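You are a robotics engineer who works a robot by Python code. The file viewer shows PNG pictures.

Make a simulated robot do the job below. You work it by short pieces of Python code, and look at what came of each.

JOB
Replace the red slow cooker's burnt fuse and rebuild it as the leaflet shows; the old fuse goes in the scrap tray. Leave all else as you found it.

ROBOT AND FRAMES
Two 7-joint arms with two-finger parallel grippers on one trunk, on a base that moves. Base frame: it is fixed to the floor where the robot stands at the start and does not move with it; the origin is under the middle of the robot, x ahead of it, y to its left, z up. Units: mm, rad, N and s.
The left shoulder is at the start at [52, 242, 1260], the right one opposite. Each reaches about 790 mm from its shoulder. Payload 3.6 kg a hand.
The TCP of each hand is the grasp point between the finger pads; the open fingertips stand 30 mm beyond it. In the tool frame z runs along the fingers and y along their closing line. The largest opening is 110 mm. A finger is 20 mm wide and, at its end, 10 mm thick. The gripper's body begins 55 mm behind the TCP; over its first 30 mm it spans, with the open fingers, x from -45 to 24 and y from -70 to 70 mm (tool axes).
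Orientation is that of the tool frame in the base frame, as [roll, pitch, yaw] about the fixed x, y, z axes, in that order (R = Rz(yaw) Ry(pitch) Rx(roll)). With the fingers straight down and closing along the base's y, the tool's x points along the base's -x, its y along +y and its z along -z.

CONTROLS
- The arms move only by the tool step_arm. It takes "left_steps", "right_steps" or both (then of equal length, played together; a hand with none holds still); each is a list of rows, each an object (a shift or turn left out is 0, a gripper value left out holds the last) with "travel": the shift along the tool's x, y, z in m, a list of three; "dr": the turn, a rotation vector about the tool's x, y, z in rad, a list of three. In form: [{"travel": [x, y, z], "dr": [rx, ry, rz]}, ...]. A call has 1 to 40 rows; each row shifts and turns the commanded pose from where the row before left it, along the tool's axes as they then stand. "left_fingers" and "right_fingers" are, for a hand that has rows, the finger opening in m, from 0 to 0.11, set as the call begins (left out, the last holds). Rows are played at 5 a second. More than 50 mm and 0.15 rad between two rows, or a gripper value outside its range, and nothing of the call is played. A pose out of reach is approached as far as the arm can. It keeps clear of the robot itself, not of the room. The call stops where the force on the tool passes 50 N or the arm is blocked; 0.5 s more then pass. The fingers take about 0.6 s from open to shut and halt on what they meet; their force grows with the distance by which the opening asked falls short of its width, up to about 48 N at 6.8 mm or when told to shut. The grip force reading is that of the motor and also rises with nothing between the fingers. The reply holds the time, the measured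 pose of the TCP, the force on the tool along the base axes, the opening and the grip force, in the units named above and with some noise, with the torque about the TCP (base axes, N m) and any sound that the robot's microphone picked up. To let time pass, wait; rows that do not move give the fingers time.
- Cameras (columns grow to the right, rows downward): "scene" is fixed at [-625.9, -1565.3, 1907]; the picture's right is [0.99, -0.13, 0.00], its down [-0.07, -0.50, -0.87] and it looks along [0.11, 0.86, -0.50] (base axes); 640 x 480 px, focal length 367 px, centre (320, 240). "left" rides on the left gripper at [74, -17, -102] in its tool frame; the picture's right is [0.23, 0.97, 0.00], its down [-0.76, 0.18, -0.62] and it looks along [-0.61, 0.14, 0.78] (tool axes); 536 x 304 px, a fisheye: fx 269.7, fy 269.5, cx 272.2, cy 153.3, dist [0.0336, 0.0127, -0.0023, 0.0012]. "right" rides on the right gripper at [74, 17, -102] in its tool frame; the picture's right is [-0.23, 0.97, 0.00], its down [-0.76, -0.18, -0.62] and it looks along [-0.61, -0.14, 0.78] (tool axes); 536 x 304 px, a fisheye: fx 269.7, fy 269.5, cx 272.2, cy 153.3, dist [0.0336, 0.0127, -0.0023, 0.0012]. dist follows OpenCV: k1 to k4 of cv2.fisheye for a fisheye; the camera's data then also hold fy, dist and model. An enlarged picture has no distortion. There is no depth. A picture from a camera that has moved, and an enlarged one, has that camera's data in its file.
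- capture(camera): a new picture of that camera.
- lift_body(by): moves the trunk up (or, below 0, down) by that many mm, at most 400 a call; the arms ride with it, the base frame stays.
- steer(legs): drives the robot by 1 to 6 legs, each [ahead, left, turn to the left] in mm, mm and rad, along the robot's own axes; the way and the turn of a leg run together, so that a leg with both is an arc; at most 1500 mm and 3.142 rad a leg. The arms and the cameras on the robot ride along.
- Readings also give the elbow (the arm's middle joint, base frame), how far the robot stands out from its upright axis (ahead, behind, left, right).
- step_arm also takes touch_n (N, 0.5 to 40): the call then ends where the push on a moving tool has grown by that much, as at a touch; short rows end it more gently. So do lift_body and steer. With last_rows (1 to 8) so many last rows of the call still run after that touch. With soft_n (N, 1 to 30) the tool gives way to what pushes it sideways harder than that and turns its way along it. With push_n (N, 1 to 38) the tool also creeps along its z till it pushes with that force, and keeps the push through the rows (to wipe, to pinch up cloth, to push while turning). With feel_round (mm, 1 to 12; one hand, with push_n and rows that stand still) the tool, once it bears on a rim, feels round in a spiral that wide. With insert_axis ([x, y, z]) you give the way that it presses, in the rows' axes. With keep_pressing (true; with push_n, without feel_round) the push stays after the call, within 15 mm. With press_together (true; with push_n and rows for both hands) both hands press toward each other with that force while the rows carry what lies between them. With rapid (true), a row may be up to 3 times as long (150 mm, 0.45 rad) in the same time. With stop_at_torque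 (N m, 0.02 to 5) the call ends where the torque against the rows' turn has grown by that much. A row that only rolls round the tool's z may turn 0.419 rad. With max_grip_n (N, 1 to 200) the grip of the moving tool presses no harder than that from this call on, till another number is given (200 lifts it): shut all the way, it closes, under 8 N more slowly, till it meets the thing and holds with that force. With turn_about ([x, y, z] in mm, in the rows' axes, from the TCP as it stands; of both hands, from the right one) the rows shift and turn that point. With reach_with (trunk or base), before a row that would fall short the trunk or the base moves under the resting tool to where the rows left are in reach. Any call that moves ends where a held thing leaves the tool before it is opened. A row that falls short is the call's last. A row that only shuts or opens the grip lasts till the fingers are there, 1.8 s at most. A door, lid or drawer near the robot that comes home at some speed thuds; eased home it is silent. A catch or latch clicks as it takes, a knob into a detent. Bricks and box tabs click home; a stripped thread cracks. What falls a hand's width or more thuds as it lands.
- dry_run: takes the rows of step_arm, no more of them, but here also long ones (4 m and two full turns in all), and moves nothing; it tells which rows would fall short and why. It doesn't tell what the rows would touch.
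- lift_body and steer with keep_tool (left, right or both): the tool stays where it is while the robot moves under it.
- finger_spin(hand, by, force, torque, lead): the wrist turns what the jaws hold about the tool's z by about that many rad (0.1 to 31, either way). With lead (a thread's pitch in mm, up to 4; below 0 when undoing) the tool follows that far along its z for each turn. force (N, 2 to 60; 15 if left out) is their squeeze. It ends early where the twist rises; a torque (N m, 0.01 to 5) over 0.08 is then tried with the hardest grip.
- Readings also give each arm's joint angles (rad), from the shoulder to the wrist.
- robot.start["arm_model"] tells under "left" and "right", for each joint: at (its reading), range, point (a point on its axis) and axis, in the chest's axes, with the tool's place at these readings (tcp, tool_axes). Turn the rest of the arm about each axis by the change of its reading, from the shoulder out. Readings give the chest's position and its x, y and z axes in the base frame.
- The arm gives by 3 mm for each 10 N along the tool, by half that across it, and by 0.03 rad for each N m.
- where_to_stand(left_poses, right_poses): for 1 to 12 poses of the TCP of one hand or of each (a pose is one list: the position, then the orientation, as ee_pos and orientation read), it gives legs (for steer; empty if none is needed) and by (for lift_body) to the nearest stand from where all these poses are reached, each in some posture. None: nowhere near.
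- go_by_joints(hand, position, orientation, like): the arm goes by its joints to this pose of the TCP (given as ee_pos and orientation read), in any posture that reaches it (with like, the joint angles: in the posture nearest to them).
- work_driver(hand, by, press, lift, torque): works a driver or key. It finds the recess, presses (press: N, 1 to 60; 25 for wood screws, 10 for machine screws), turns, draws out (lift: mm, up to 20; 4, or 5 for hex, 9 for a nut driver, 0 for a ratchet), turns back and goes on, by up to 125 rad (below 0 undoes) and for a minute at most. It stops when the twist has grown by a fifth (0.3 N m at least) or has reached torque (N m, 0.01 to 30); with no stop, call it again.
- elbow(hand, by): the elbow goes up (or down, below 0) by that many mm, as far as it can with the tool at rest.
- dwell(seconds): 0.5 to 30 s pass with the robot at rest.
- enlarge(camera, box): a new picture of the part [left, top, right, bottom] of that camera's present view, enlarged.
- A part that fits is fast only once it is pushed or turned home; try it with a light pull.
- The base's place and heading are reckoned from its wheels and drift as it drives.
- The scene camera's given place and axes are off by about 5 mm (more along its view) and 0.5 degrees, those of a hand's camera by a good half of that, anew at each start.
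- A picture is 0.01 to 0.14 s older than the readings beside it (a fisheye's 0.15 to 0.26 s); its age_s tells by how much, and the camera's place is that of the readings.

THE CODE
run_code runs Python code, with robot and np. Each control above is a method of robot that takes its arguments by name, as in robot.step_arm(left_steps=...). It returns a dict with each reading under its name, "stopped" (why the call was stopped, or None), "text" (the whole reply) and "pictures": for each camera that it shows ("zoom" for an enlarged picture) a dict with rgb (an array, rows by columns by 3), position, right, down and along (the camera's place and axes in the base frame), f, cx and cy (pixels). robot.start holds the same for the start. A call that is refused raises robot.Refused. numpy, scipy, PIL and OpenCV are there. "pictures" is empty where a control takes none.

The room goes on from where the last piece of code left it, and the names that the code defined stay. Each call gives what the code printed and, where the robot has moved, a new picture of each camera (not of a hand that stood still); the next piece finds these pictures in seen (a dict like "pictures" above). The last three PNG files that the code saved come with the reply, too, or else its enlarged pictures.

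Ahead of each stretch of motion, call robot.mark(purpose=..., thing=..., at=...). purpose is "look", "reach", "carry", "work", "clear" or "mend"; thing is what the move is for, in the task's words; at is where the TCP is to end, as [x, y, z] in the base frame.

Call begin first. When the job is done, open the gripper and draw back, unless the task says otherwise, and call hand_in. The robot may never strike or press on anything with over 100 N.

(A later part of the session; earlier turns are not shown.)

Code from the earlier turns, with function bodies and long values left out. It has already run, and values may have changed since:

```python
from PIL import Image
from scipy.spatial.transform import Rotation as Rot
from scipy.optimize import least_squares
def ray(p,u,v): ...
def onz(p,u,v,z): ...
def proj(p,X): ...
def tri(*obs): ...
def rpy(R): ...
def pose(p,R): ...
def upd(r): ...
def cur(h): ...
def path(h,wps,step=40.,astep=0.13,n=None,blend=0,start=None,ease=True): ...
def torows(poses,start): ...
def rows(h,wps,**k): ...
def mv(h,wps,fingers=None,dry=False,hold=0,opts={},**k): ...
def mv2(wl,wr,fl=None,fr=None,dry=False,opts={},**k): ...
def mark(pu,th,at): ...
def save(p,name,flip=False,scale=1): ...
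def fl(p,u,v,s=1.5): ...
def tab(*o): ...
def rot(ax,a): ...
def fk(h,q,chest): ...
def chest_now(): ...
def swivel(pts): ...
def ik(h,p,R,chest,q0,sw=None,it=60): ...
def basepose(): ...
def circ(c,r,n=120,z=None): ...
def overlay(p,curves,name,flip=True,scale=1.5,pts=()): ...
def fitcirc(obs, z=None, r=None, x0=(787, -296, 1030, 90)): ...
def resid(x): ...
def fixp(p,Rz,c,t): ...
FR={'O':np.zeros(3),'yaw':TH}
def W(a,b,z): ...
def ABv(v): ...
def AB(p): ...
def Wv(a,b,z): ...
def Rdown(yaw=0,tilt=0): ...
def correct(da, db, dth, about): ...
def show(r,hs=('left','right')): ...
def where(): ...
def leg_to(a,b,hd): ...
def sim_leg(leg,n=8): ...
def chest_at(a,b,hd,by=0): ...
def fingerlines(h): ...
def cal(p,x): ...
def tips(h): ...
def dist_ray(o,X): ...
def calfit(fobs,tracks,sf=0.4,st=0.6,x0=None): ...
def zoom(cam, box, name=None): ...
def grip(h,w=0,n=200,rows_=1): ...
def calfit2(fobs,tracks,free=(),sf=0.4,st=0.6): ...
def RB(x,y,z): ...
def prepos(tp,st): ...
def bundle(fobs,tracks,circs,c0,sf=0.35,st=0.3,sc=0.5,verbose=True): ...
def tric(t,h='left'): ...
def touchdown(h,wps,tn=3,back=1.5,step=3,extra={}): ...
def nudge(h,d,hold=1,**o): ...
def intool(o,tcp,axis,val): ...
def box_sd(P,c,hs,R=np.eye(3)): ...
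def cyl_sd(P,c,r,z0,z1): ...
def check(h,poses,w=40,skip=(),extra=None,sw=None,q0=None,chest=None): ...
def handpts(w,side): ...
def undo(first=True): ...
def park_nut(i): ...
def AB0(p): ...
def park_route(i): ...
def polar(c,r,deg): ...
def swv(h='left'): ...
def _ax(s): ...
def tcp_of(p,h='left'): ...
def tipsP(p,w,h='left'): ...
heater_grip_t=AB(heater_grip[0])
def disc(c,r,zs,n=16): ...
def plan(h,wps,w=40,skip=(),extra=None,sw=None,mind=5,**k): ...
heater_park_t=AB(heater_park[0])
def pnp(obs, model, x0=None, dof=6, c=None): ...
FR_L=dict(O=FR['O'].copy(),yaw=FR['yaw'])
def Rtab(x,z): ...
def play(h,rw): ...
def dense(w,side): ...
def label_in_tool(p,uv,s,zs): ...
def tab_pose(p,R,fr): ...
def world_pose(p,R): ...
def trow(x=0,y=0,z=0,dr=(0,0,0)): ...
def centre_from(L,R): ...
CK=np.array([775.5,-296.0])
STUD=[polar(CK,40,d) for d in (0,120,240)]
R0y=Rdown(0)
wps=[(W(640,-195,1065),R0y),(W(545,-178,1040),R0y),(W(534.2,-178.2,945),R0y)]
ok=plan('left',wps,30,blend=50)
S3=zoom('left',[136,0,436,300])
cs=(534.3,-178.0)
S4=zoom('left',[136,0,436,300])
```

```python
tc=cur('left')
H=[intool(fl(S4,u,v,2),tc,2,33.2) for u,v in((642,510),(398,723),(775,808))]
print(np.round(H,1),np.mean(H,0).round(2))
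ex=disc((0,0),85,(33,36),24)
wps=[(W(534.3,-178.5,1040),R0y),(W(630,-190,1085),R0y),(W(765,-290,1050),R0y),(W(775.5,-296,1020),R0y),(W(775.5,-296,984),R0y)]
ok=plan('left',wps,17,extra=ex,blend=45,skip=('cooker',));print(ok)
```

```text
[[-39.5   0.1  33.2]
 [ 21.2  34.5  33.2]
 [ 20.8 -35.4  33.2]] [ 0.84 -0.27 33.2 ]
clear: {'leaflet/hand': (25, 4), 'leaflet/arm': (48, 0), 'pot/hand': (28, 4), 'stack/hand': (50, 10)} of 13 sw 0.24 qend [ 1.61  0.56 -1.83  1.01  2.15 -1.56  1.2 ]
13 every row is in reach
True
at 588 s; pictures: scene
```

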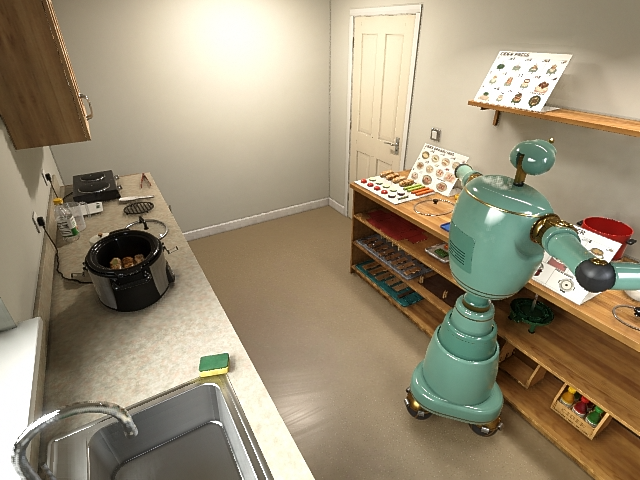

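```python
Rs_=Rdown(-0.007)
wps=[(W(534.3,-178.5,1040),R0y),(W(630,-190,1085),R0y),(W(765,-290,1050),Rs_),(W(776.3,-295.7,1020),Rs_),(W(776.3,-295.7,983),Rs_)]
mark('carry','shield',W(776.3,-295.7,941))
r=mv('left',wps,blend=45,step=35,hold=2)
S5=zoom('left',[186,20,366,200]);
overlay(S5,[circ((*s,941.5),2,20) for s in STUD],'o.png',scale=2)
```

```text
t 591.8 stopped: None
  left abz [ 776.9 -296.2  984.7] zax [-0.001 -0.002 -1.   ] yax [ 0.011  1.    -0.002] F [ 0.7  0.2 -0.4] M [-0.01  0.04  0.  ] w 16.7 gf 48.1 elb [ 547. -124. 1225.] q [ 1.53  0.58 -1.63  1.02  2.06 -1.68  1.25]
  | left joints allow a turn about the tool's z of: [4.363, -2.094]
  | stops so far: 1
at 592 s; pictures: scene, left, o.png
```

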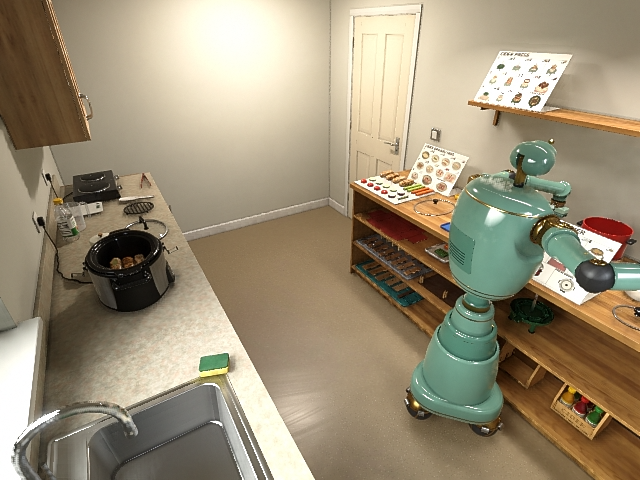

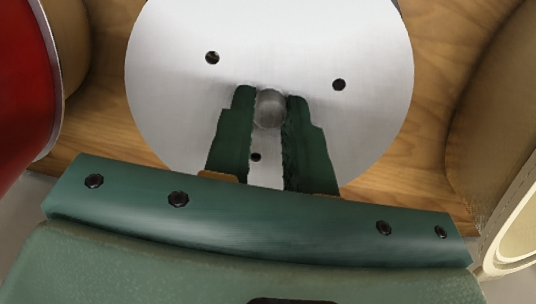

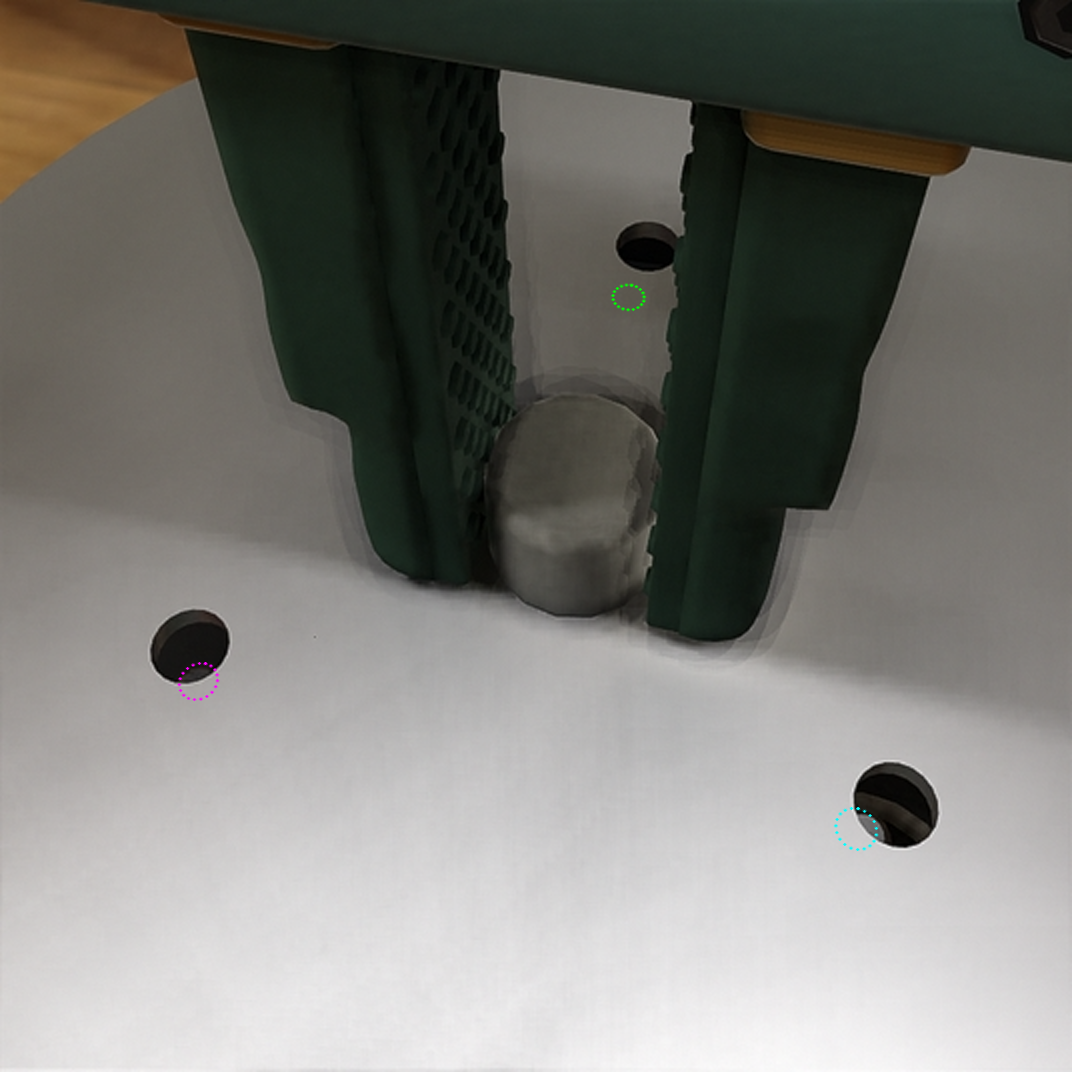

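```python
r=touchdown('left',[(W(776.3,-295.7,980),Rs_),(W(776.3,-295.7,938.5),Rs_)],tn=4,back=0.8,step=4)
S6=zoom('left',[186,20,366,200]);save(S6,'z.png',True,2)
```

```text
t 595.2 stopped: None
  left abz [ 776.2 -294.6  940.3] zax [-0.001  0.002 -1.   ] yax [0.001 1.    0.002] F [ 0.5 -0.2 -1.6] M [ 0.01 -0.   -0.02] w 16.7 gf 48.0 elb [ 547. -130. 1198.] q [ 1.44  0.55 -1.62  0.95  1.99 -1.58  1.19]
  | left joints allow a turn about the tool's z of: [4.189, -1.92]
  | a touch in row 13; it went on from row 14
  | stops so far: 1
at 595 s; pictures: scene, left, z.png
```

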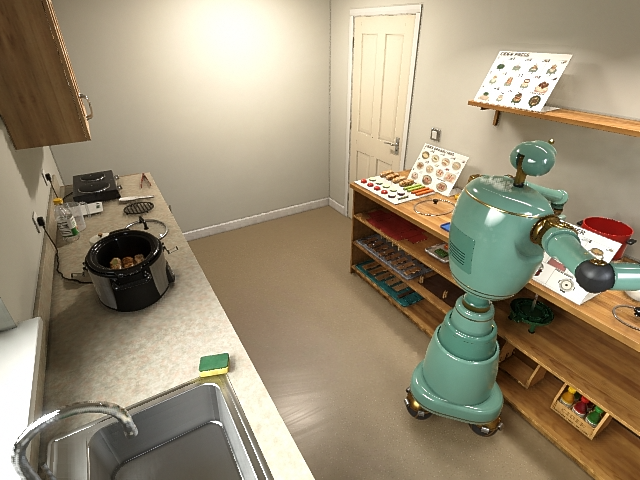

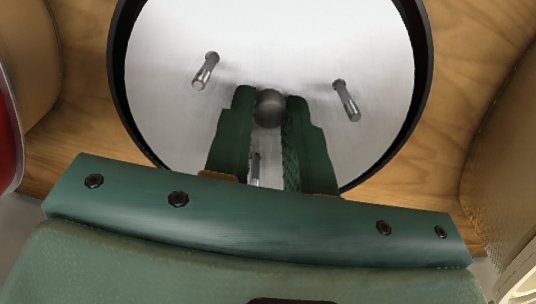

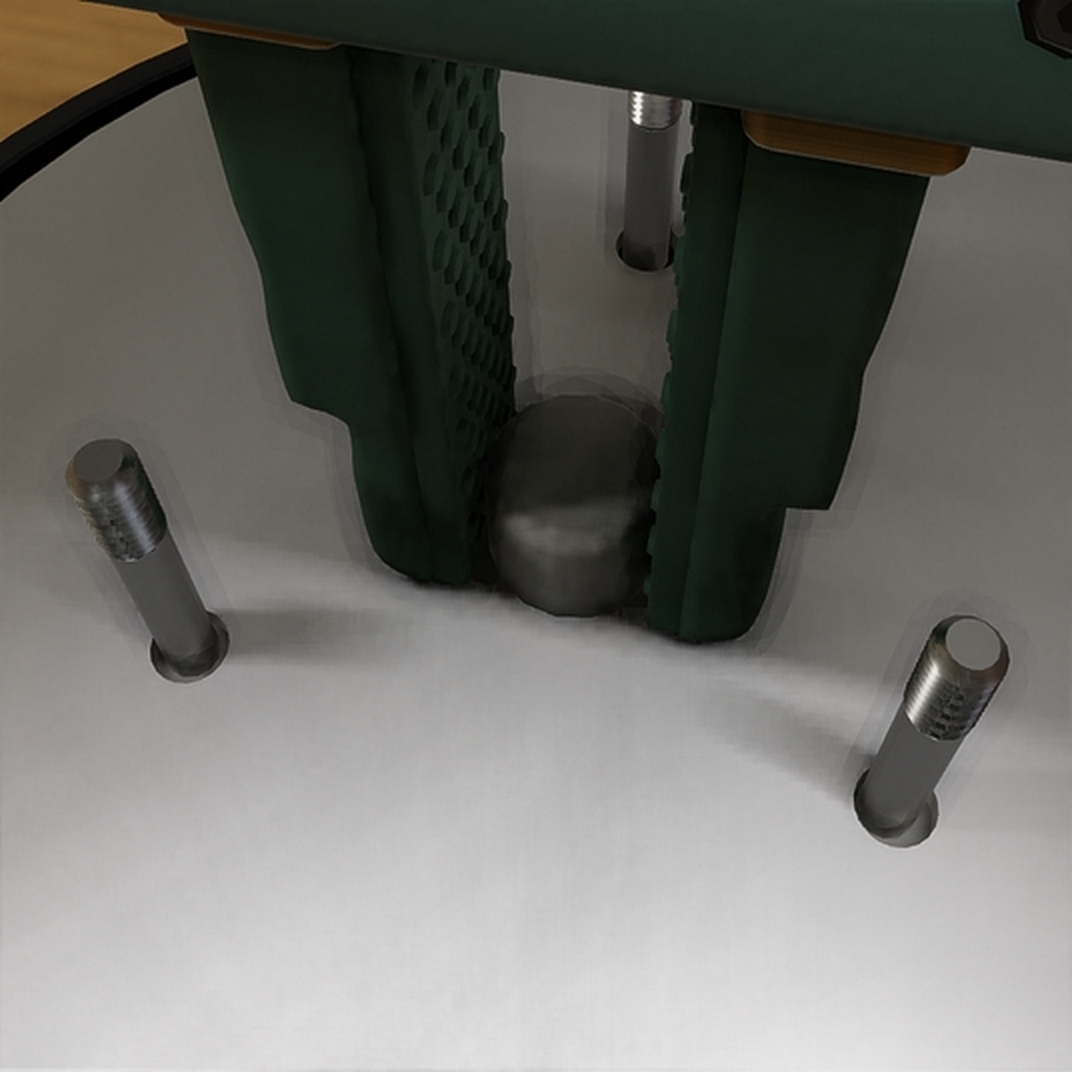

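```python
tL=AB(onz(*fl(S6,98,462,2),941.5));tR=AB(onz(*fl(S6,972,644,2),941.5));print(tL,tR,np.linalg.norm(tL-tR),centre_from(tL,tR))
for n in ['Hg','Hg2','Hp']:
    p=globals()[n];t,R=tab_pose(*tcp_of(p),FR_L);print(n,t.round(1),np.degrees(np.arctan2(-R[0,1],R[1,1])).round(1),R[:,2].round(3),p['f'])
ims=[np.array(Image.fromarray(globals()[n]['rgb']).rotate(180).resize((536,536))) for n in ['Hg','Hg2','Hp']]
Image.fromarray(np.hstack(ims)).save('z.png')
print(heater_grip_t,heater_park_t)
```

```text
[ 754.399 -259.983  941.5  ] [ 754.619 -329.28   941.5  ] 69.29767571327048 (array([ 774.509, -294.568]), np.float64(0.18170178982356233))
Hg [ 749.3 -253.1  950.2] 31.3 [ 0.002  0.005 -1.   ] 293.0
Hg2 [ 748.6 -254.4  990.2] 31.3 [-0.001  0.007 -1.   ] 293.0
Hp [ 533.8 -130.5  901.6] -0.0 [ 0.001 -0.004 -1.   ] 293.0
[ 750.342 -252.134  950.4  ] [ 533.689 -129.56   900.6  ]
at 595 s; pictures: z.png
```

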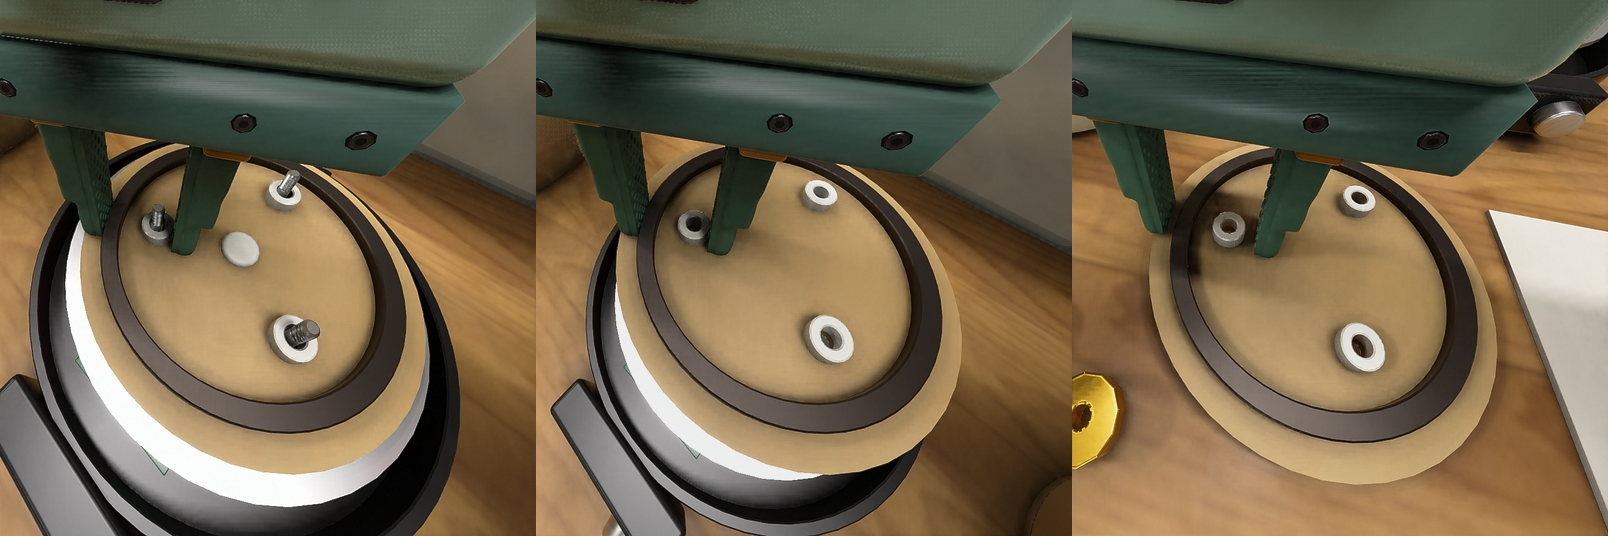

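```python
CK=np.array([774.8,-295.0]);STUD=[polar(CK,40,d) for d in (0,120,240)]
wps=[(W(776.2,-294.6,1000),R0y),(W(640,-180,1075),R0y),(W(535,-140,1045),R0y),(W(533.7,-130.2,930),R0y)]
ok=plan('left',wps,45,blend=25,skip=('cooker',));print(ok)
if ok:
    mark('clear','shield',W(776.2,-294.6,1000))
    grip('left',45)
    mark('reach','heater',W(533.7,-130.2,901))
    r=mv('left',wps,blend=25,hold=2)
    H3=zoom('left',[80,0,380,300]);save(H3,'z.png',True,2)
```

```text
clear: {'leaflet/hand': (43, 5), 'pot/hand': (14, 13), 'pot/arm': (57, 13), 'stack/hand': (53, 0)} of 14 sw 0.07 qend [ 0.31  1.4  -0.64  2.2   1.66 -1.6   1.53]
14 every row is in reach
True
t 595.9 stopped: None
  left abz [ 775.9 -294.6  940.5] zax [-0.001  0.002 -1.   ] yax [-0.001  1.     0.002] F [-0.3  0.2  0.1] M [-0.04 -0.01 -0.02] w 44.7 gf 0.0 elb [ 547. -130. 1198.] q [ 1.44  0.55 -1.62  0.95  1.99 -1.59  1.19]
  | left joints allow a turn about the tool's z of: [4.189, -1.92]
  | stops so far: 1
t 599.2 stopped: None
  left abz [ 534.5 -132.8  928.7] zax [-0.    -0.001 -1.   ] yax [ 0.001  1.    -0.001] F [0.  0.  0.4] M [-0.03 -0.02  0.02] w 44.7 gf 0.1 elb [ 397.   93. 1234.] q [ 1.37  1.45 -1.79  2.19  1.62 -1.4   1.52]
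  | left joints allow a turn about the tool's z of: [4.363, -1.396]
  | stops so far: 1
at 599 s; pictures: scene, left, z.png
```

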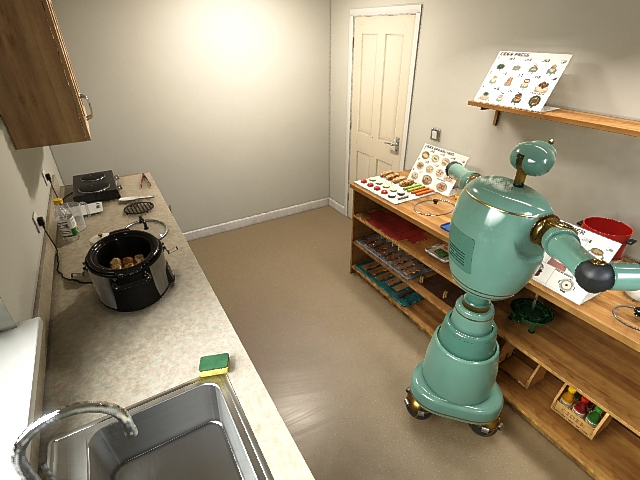

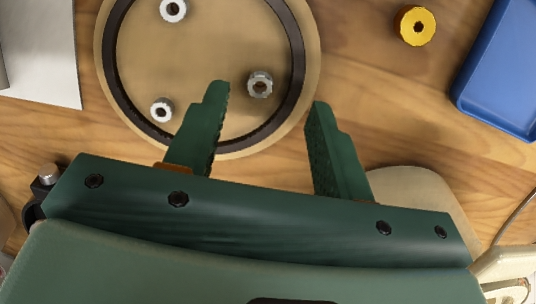

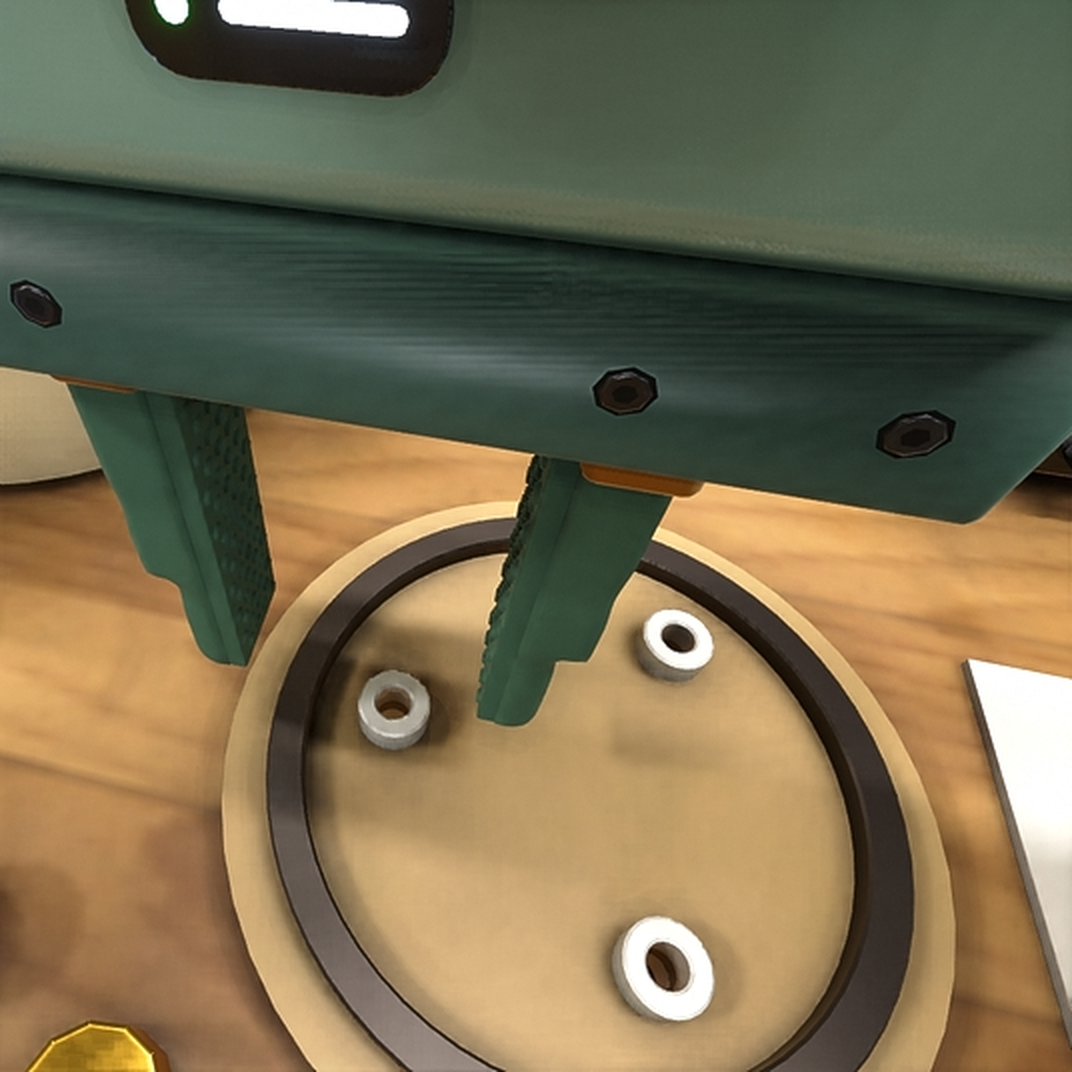

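```python
def trifit(obs,z0,tool=None):
    # level triangle of side 69.28; returns centre, z, angle of first vertex
    RY=[ray(*o) for o in obs]
    def pts(z): return np.array([AB(o+d*(z-o[2])/d[2]) for o,d in RY])
    s=least_squares(lambda z:[np.linalg.norm(pts(z[0])[i]-pts(z[0])[(i+1)%3])-69.28 for i in range(3)],[z0]);P=pts(s.x[0]);c=P.mean(0)
    return c.round(1),np.degrees(np.arctan2(*(P-c)[:,1::-1].T)).round(1),s.fun.round(2),P.round(1)
print(trifit([fl(H3,u,v,2) for u,v in((394,703),(678,638),(664,966))],878))
```

```text
(array([ 529.8, -177.6,  879.3]), array([  86.6,  -33.6, -154.1]), array([ 0.16,  0.31, -0.47]), array([[ 532.2, -137.9,  879.3],
       [ 563.4, -199.9,  879.3],
       [ 493.9, -195.1,  879.3]]))
at 599 s; pictures: none, as the robot has not moved
```

```python
hc=(529.8,-177.6);Rhp=Rdown(np.radians(-3.7));g=polar(hc,49.2,86.3)
wps=[(W(*g,915),Rhp),(W(*g,899),Rhp)]
ok=plan('left',wps,45,step=5);print(g,ok)
r=touchdown('left',wps,tn=2.5,back=0.8,step=5)
H4=zoom('left',[80,0,380,300]);save(H4,'z.png',True,2)
```

```text
clear: {'pot/hand': (12, 3), 'pot/arm': (44, 7)} of 8 sw 0.25 qend [ 1.02  1.42 -1.51  2.14  1.54 -1.36  1.43]
8 every row is in reach
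[ 532.975 -128.503] True
t 601.7 stopped: None
  left abz [ 534.5 -125.8  901.6] zax [ 0.     0.001 -1.   ] yax [0.069 0.998 0.001] F [ 0.2 -0.4  0.1] M [ 0.    0.   -0.01] w 44.7 gf 0.1 elb [ 401.   91. 1233.] q [ 1.36  1.42 -1.89  2.13  1.54 -1.29  1.42]
  | left joints allow a turn about the tool's z of: [4.363, -1.571]
  | a touch in row 8; it went on from row 9
  | stops so far: 1
at 602 s; pictures: scene, left, z.png
```

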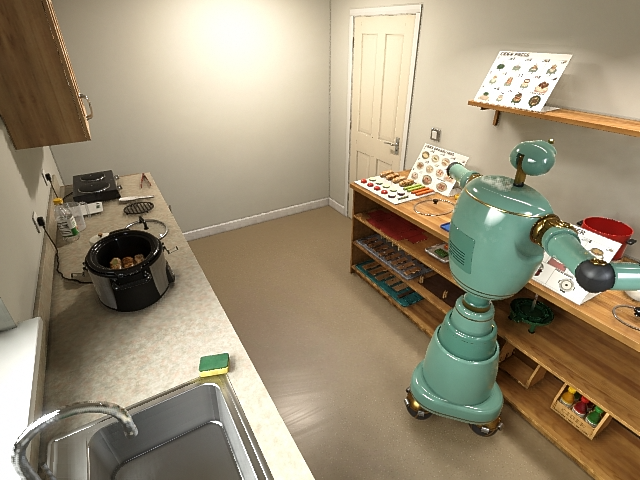

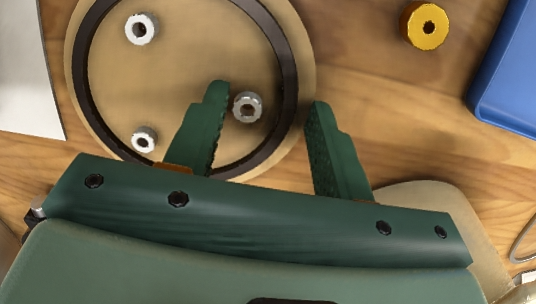

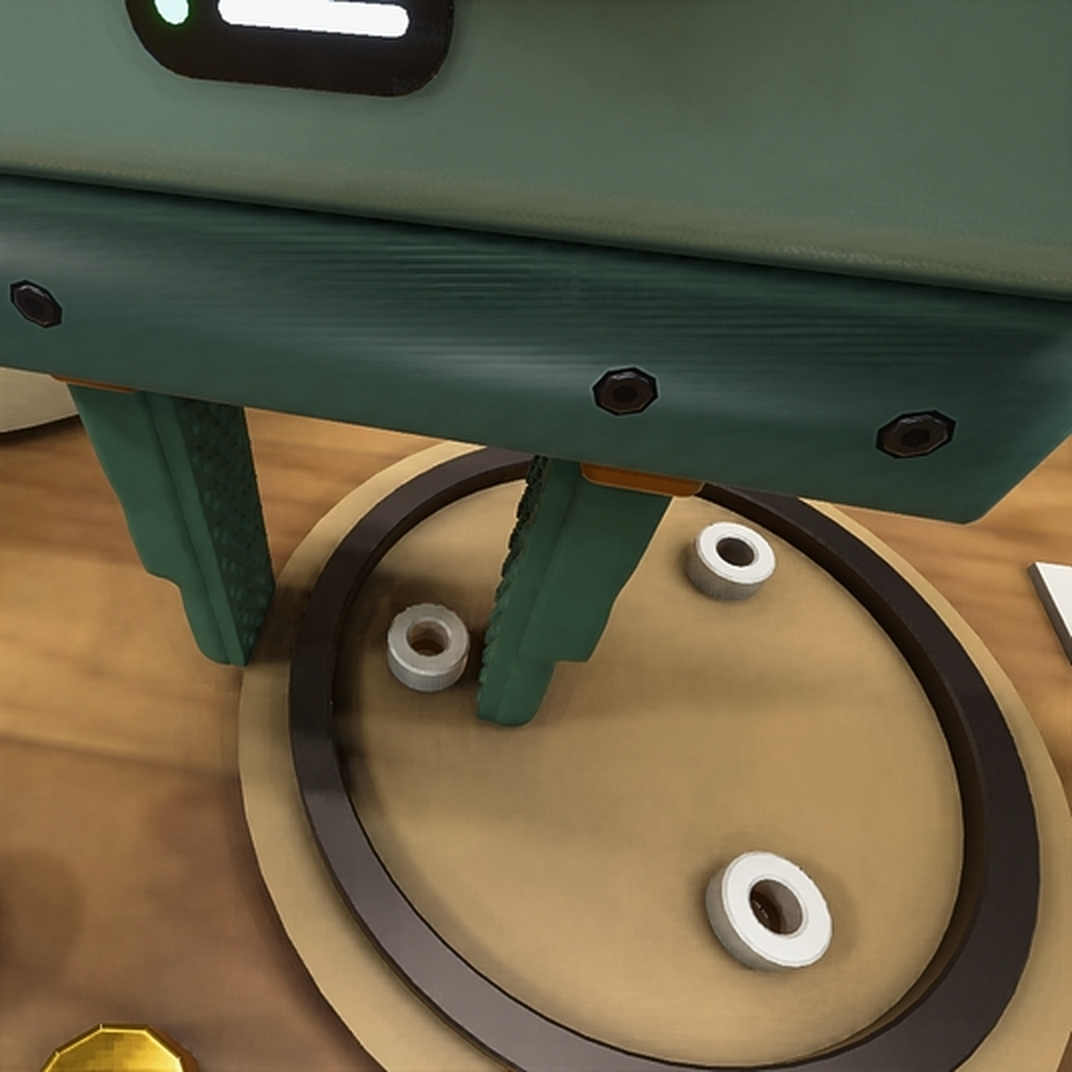

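```python
R=cur('left')[1]
r=upd(robot.step_arm(left_steps=[{'travel':[float(x) for x in R.T@Wv(-1.2,-2.0,0)/1000]},trow(),trow()],left_fingers=0,max_grip_n=200));show(r,('left',))
H5=zoom('left',[80,0,380,300]);save(H5,'z.png',True,2)
```

```text
t 602.8 stopped: None
  left abz [ 533.1 -126.8  900.9] zax [ 0.003  0.001 -1.   ] yax [0.067 0.998 0.002] F [0.2 0.5 0.3] M [ 0.07 -0.05 -0.05] w 32.6 gf 47.8 elb [ 401.   91. 1233.] q [ 1.36  1.42 -1.89  2.14  1.53 -1.3   1.43]
  | left joints allow a turn about the tool's z of: [4.363, -1.571]
  | stops so far: 1
at 603 s; pictures: scene, left, z.png
```

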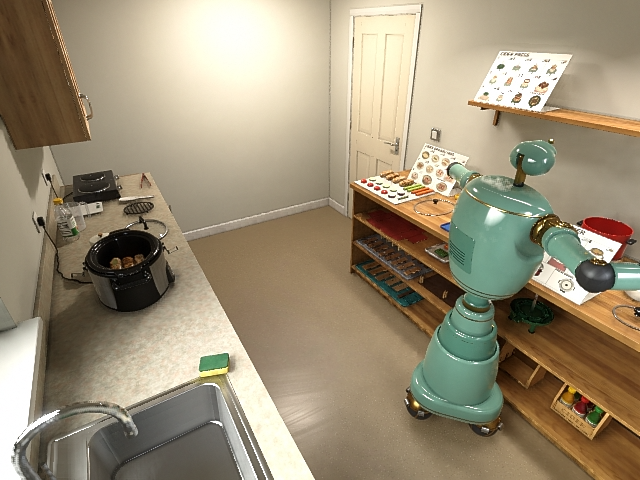

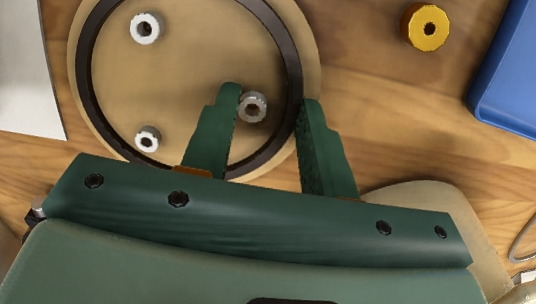

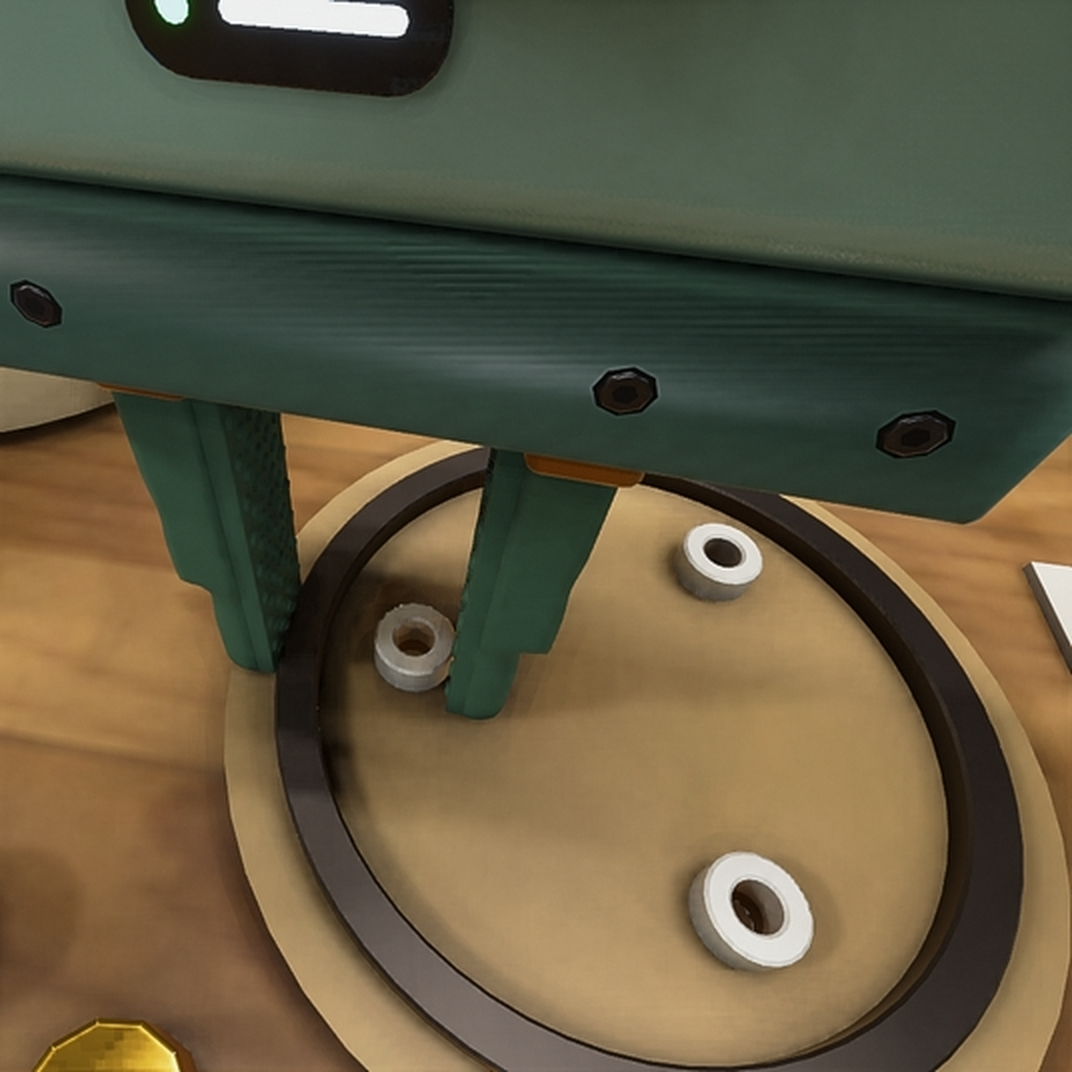

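```python
ex=disc((0,-49),76,(30,43),24)
Rh30=Rdown(np.radians(30));g=polar(CK,49.2,120)
wps=[(W(533,-132,1035),Rhp),(W(630,-155,1080),Rdown(0.1)),(W(745,-245,1060),Rh30),(W(*g,1025),Rh30),(W(*g,991),Rh30)]
ok=plan('left',wps,33,extra=ex,blend=45,skip=('cooker',),step=35);print(g,ok)
if ok:
    mark('carry','heater',W(*g,950.4))
    r=mv('left',wps,blend=45,step=35,hold=2)
    H6=zoom('left',[80,0,380,300]);overlay(H6,[circ((*s,941.5),2,20) for s in STUD],'o.png',scale=2)
```

```text
clear: {'leaflet/hand': (34, 4), 'pot/hand': (11, 0), 'pot/arm': (51, 0), 'stack/hand': (56, 12)} of 15 sw 0.31 qend [ 1.72  0.74 -1.96  1.27  2.15 -1.49  1.76]
15 every row is in reach
[ 750.2   -252.392] True
t 606.3 stopped: None
  left abz [ 747.7 -252.9  991.1] zax [-0.003 -0.001 -1.   ] yax [-0.5    0.866  0.001] F [-0.2  0.5 -2. ] M [0.11 0.04 0.  ] w 32.1 gf 45.7 elb [ 535.  -63. 1226.] q [ 1.51  0.78 -1.59  1.28  2.02 -1.71  1.87]
  | left joints allow a turn about the tool's z of: [5.061, -1.222]
  | stops so far: 1
at 606 s; pictures: scene, left, o.png
```

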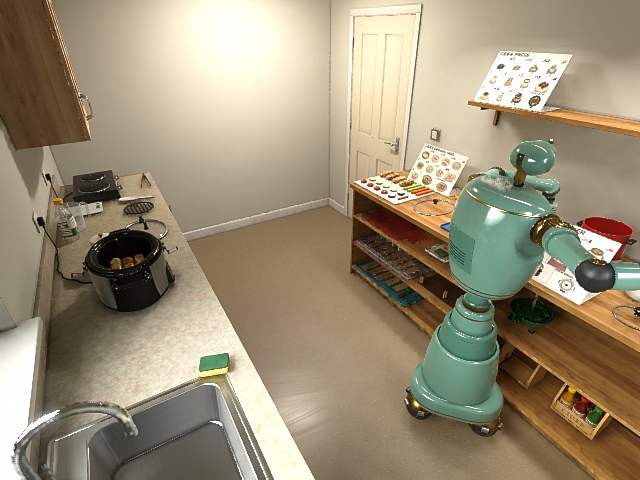

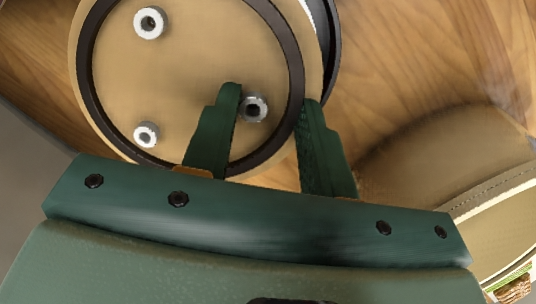

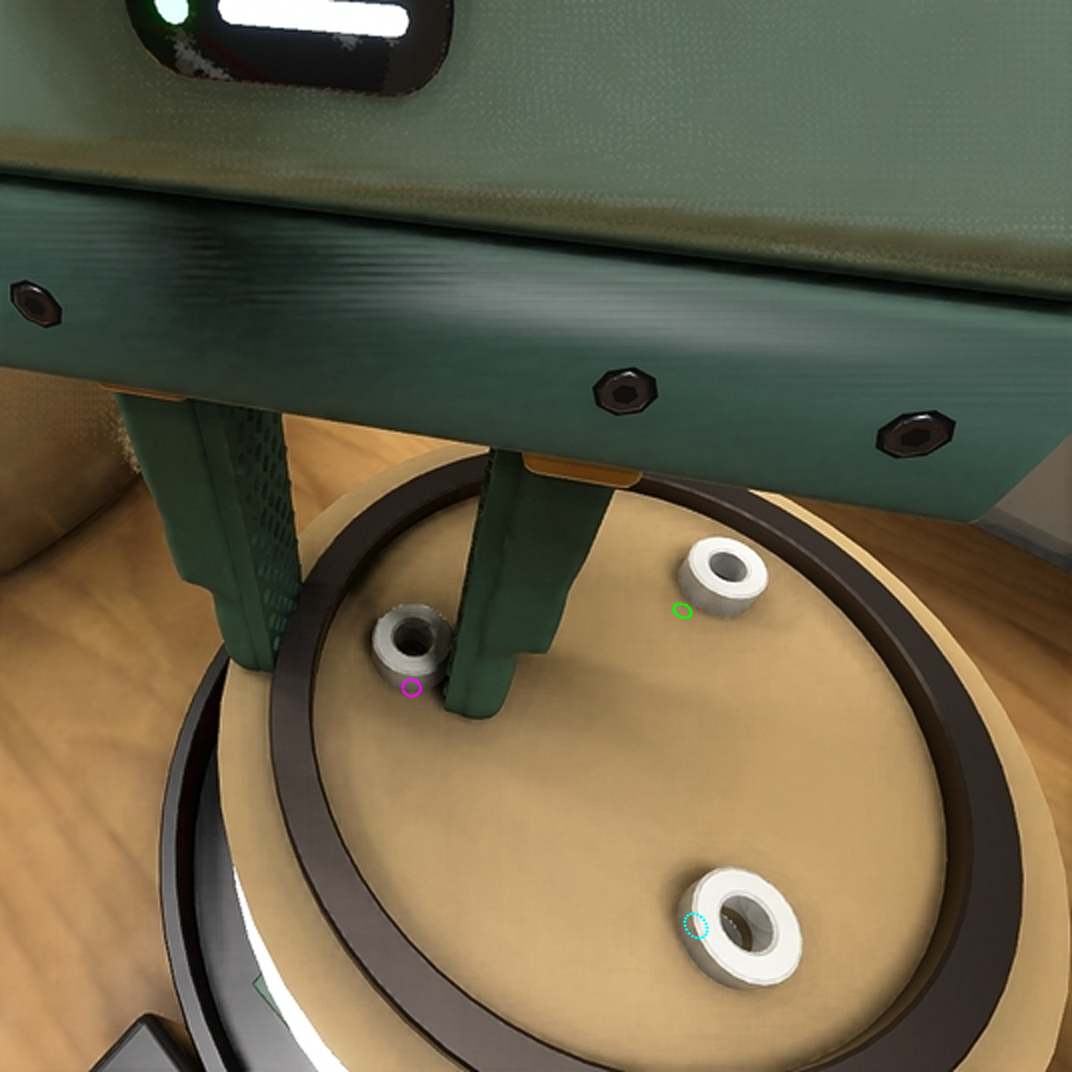

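```python
H6z=zoom('left',[115,0,285,170]);save(H6z,'z.png',True,2)
print(trifit([fl(H6,u,v,2) for u,v in((412,636),(727,567),(746,923))],969))
print(trifit([fl(H5,u,v,2) for u,v in((412,636),(722,552),(757,907))],879))
```

```text
(array([ 771.5, -296.1,  967. ]), array([ 117. ,   -2.4, -121.6]), array([-0.42, -0.59,  0.99]), array([[ 753.2, -260.2,  967. ],
       [ 810.9, -297.8,  967. ],
       [ 750.4, -330.4,  967. ]]))
(array([ 528.5, -175.4,  880. ]), array([  86.3,  -33.7, -153.4]), array([-0.03, -0.22,  0.25]), array([[ 531.1, -135.4,  880. ],
       [ 561.6, -197.5,  880. ],
       [ 492.7, -193.3,  880. ]]))
at 606 s; pictures: z.png
```

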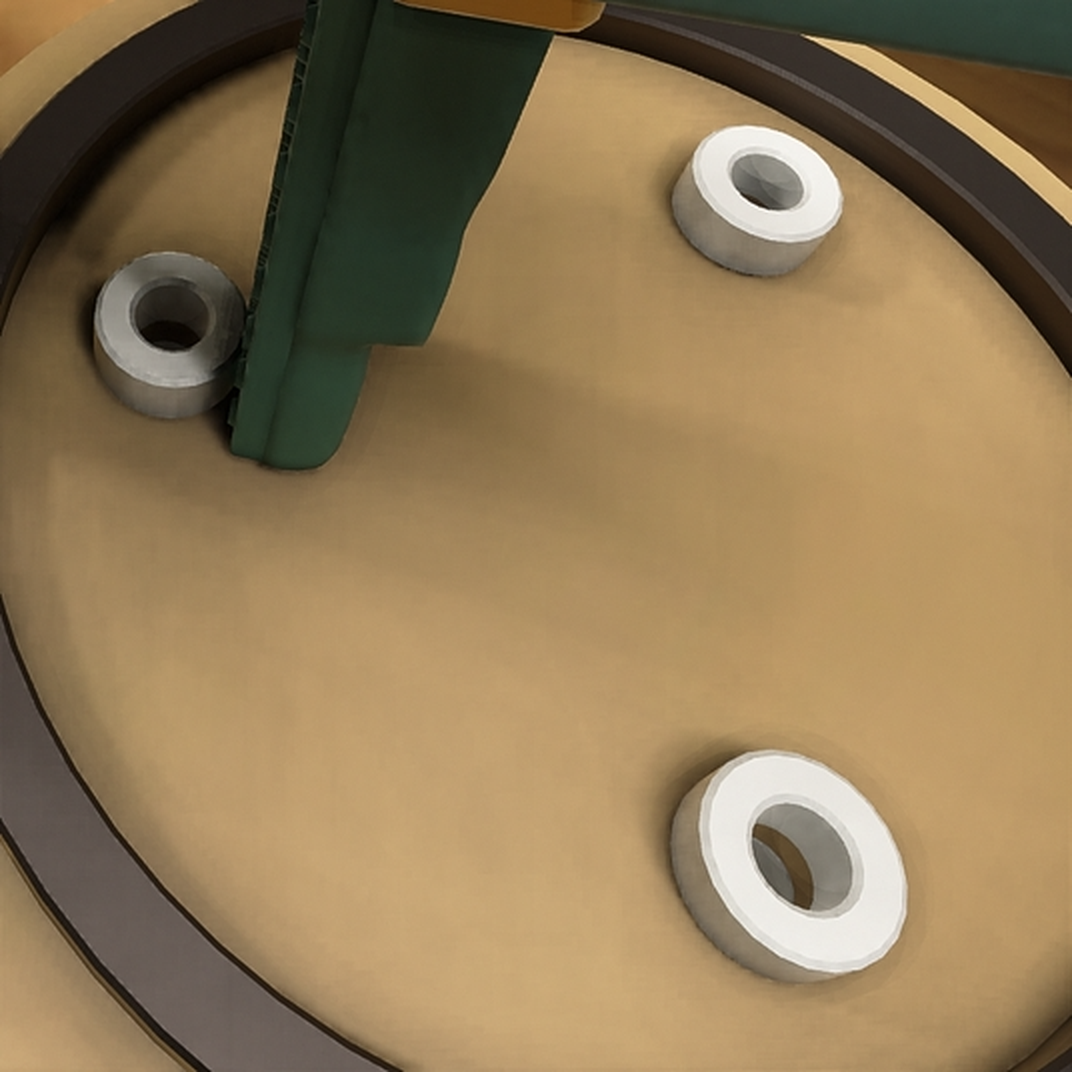

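```python
obs=[fl(H6z,u,v,2) for u,v in((171,314),(768,182),(805,857))]
RY=[ray(*o) for o in obs]
def p3(t): return np.array([AB(o+d*s) for (o,d),s in zip(RY,t)])
t0=[(970-o[2])/d[2] for o,d in RY]
def f(t):
    P=p3(t);return [np.linalg.norm(P[i]-P[(i+1)%3])-69.28 for i in range(3)]+[0.5*(P[0,2]-970.1)]
s=least_squares(f,t0);P=p3(s.x);print(P.round(1),s.fun.round(2))
n=np.cross(P[2]-P[0],P[1]-P[0]);n/=np.linalg.norm(n);c=P.mean(0);print(c,n,np.degrees(np.arccos(abs(n[2]))))
def ring(c,n,r,dz=0,N=120):
    n=n*np.sign(n[2]);e1=np.cross([0,1,0],n);e1/=np.linalg.norm(e1);e2=np.cross(n,e1)
    return np.array([W(*(c+dz*n+r*(np.cos(t)*e1+np.sin(t)*e2))) for t in np.linspace(0,2*np.pi,N)])
overlay(H6,[ring(c,n,66,-1),ring(c,n,58.5,-1),ring(c,n,76,-9)],'o.png',scale=2)
c5=np.array([528.5,-175.4,880.]);n5=np.array([0,0,1.])
overlay(H5,[ring(c5,n5,66,-1),ring(c5,n5,58.5,-1),ring(c5,n5,76,-9)],'o2.png',scale=2)
```

```text
[[ 752.  -261.2  969.7]
 [ 810.9 -298.   967.3]
 [ 749.8 -330.2  968.8]] [ 0.16 -0.15 -0.21 -0.22]
[ 770.902 -296.476  968.601] [ 0.031 -0.013  0.999] 1.9466314904943425
at 606 s; pictures: o.png, o2.png
```

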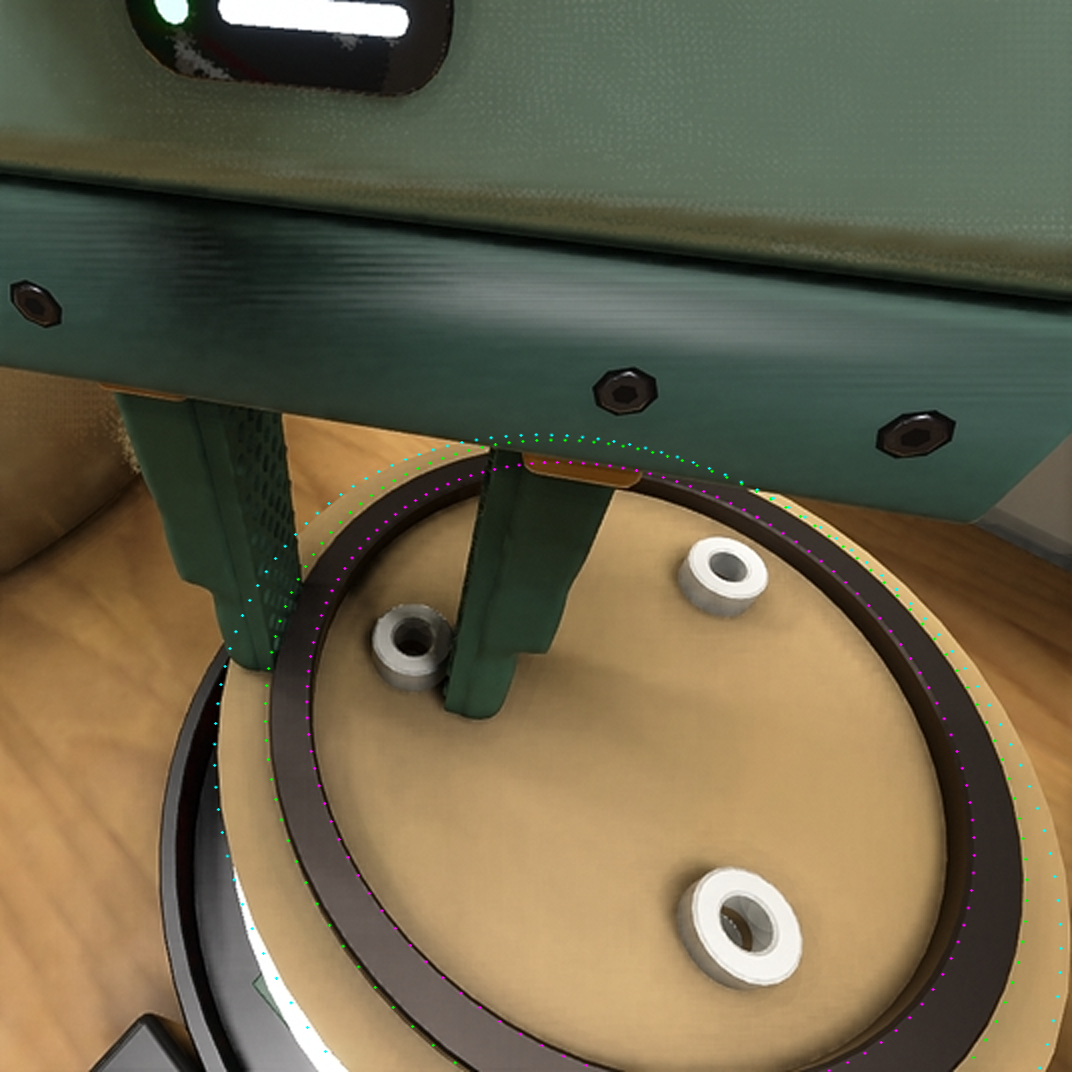

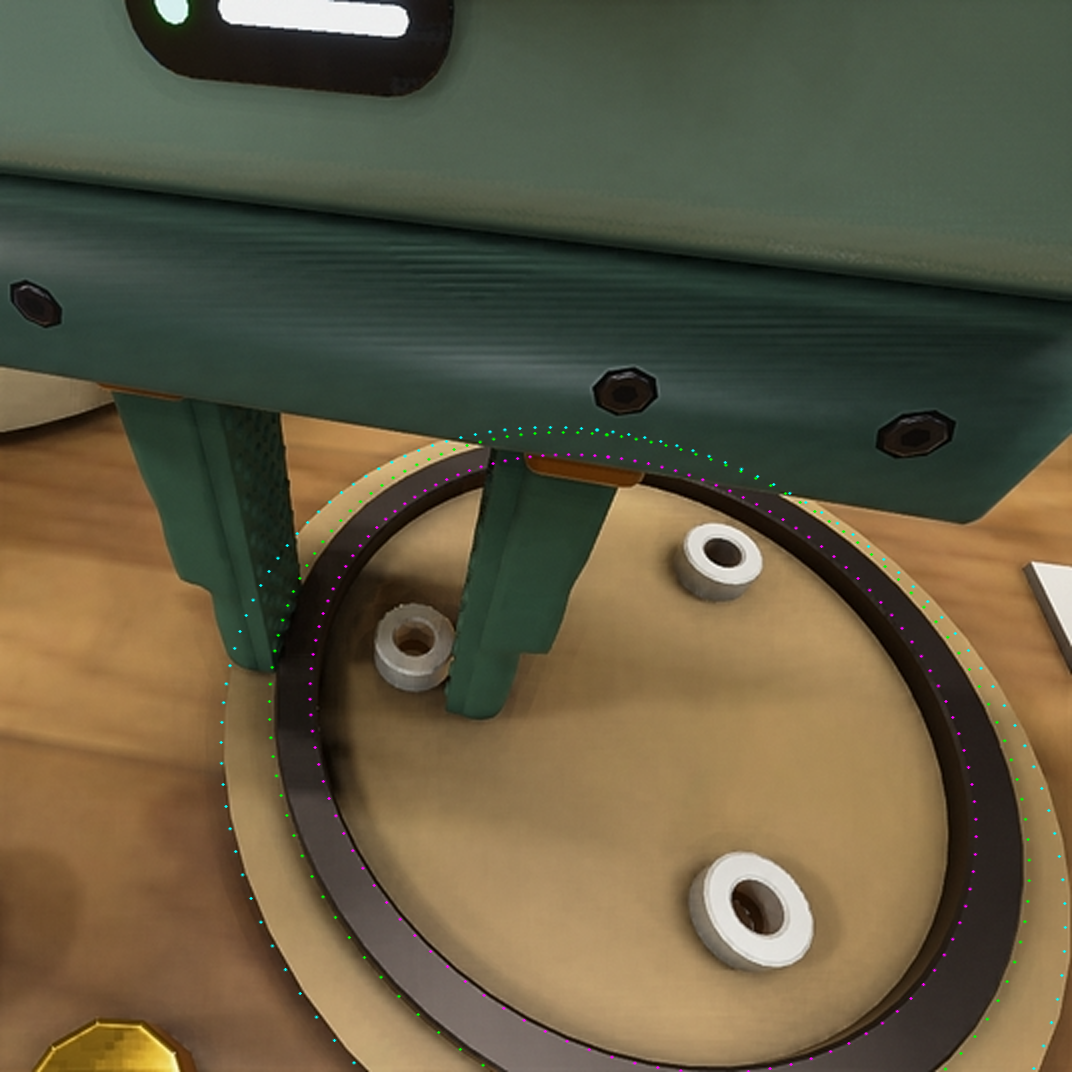

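```python
def kabsch(P,Q):
    cp,cq=P.mean(0),Q.mean(0);U,_,Vt=np.linalg.svd((P-cp).T@(Q-cq));D=np.diag([1,1,np.sign(np.linalg.det(Vt.T@U.T))]);R=Vt.T@D@U.T;return R,cq-R@cp
def retarget(P,Q,h='left'):
    # P: table coords of held points now, Q: wanted; returns world TCP pose
    Rk,tk=kabsch(np.array(P,float),np.array(Q,float));p,R=cur(h);Rz=rot([0,0,1],FR['yaw'])
    print('turn deg',np.degrees(Rot.from_matrix(Rk).as_rotvec()).round(2))
    return W(*(Rk@AB(p)+tk)),Rz@Rk@Rz.T@R
CK=np.array([774.9,-295.0]);STUD=[polar(CK,40,d) for d in (0,120,240)]
Q=np.array([[*STUD[1],967],[*STUD[0],967],[*STUD[2],967]])
pT,RT=retarget(P,Q);print(AB(pT))
r=mv('left',[(pT,RT)],hold=2)
H7=zoom('left',[115,0,285,170]);overlay(H7,[circ((*s,941.5),2,20) for s in STUD]+[circ((*s,967),3.75,30) for s in STUD],'o.png',scale=2)
```

```text
turn deg [-0.74 -1.8   1.99]
[ 749.554 -251.944  988.176]
t 607.0 stopped: None
  left abz [ 750.3 -251.9  988.4] zax [ 0.03  -0.015 -0.999] yax [-0.529  0.848 -0.029] F [-0.1  0.4 -2.7] M [0.1  0.09 0.05] w 32.1 gf 45.7 elb [ 529.  -54. 1222.] q [ 1.5   0.8  -1.58  1.31  1.98 -1.66  1.88]
  | left joints allow a turn about the tool's z of: [4.887, -1.222]
  | stops so far: 1
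at 607 s; pictures: scene, o.png
```

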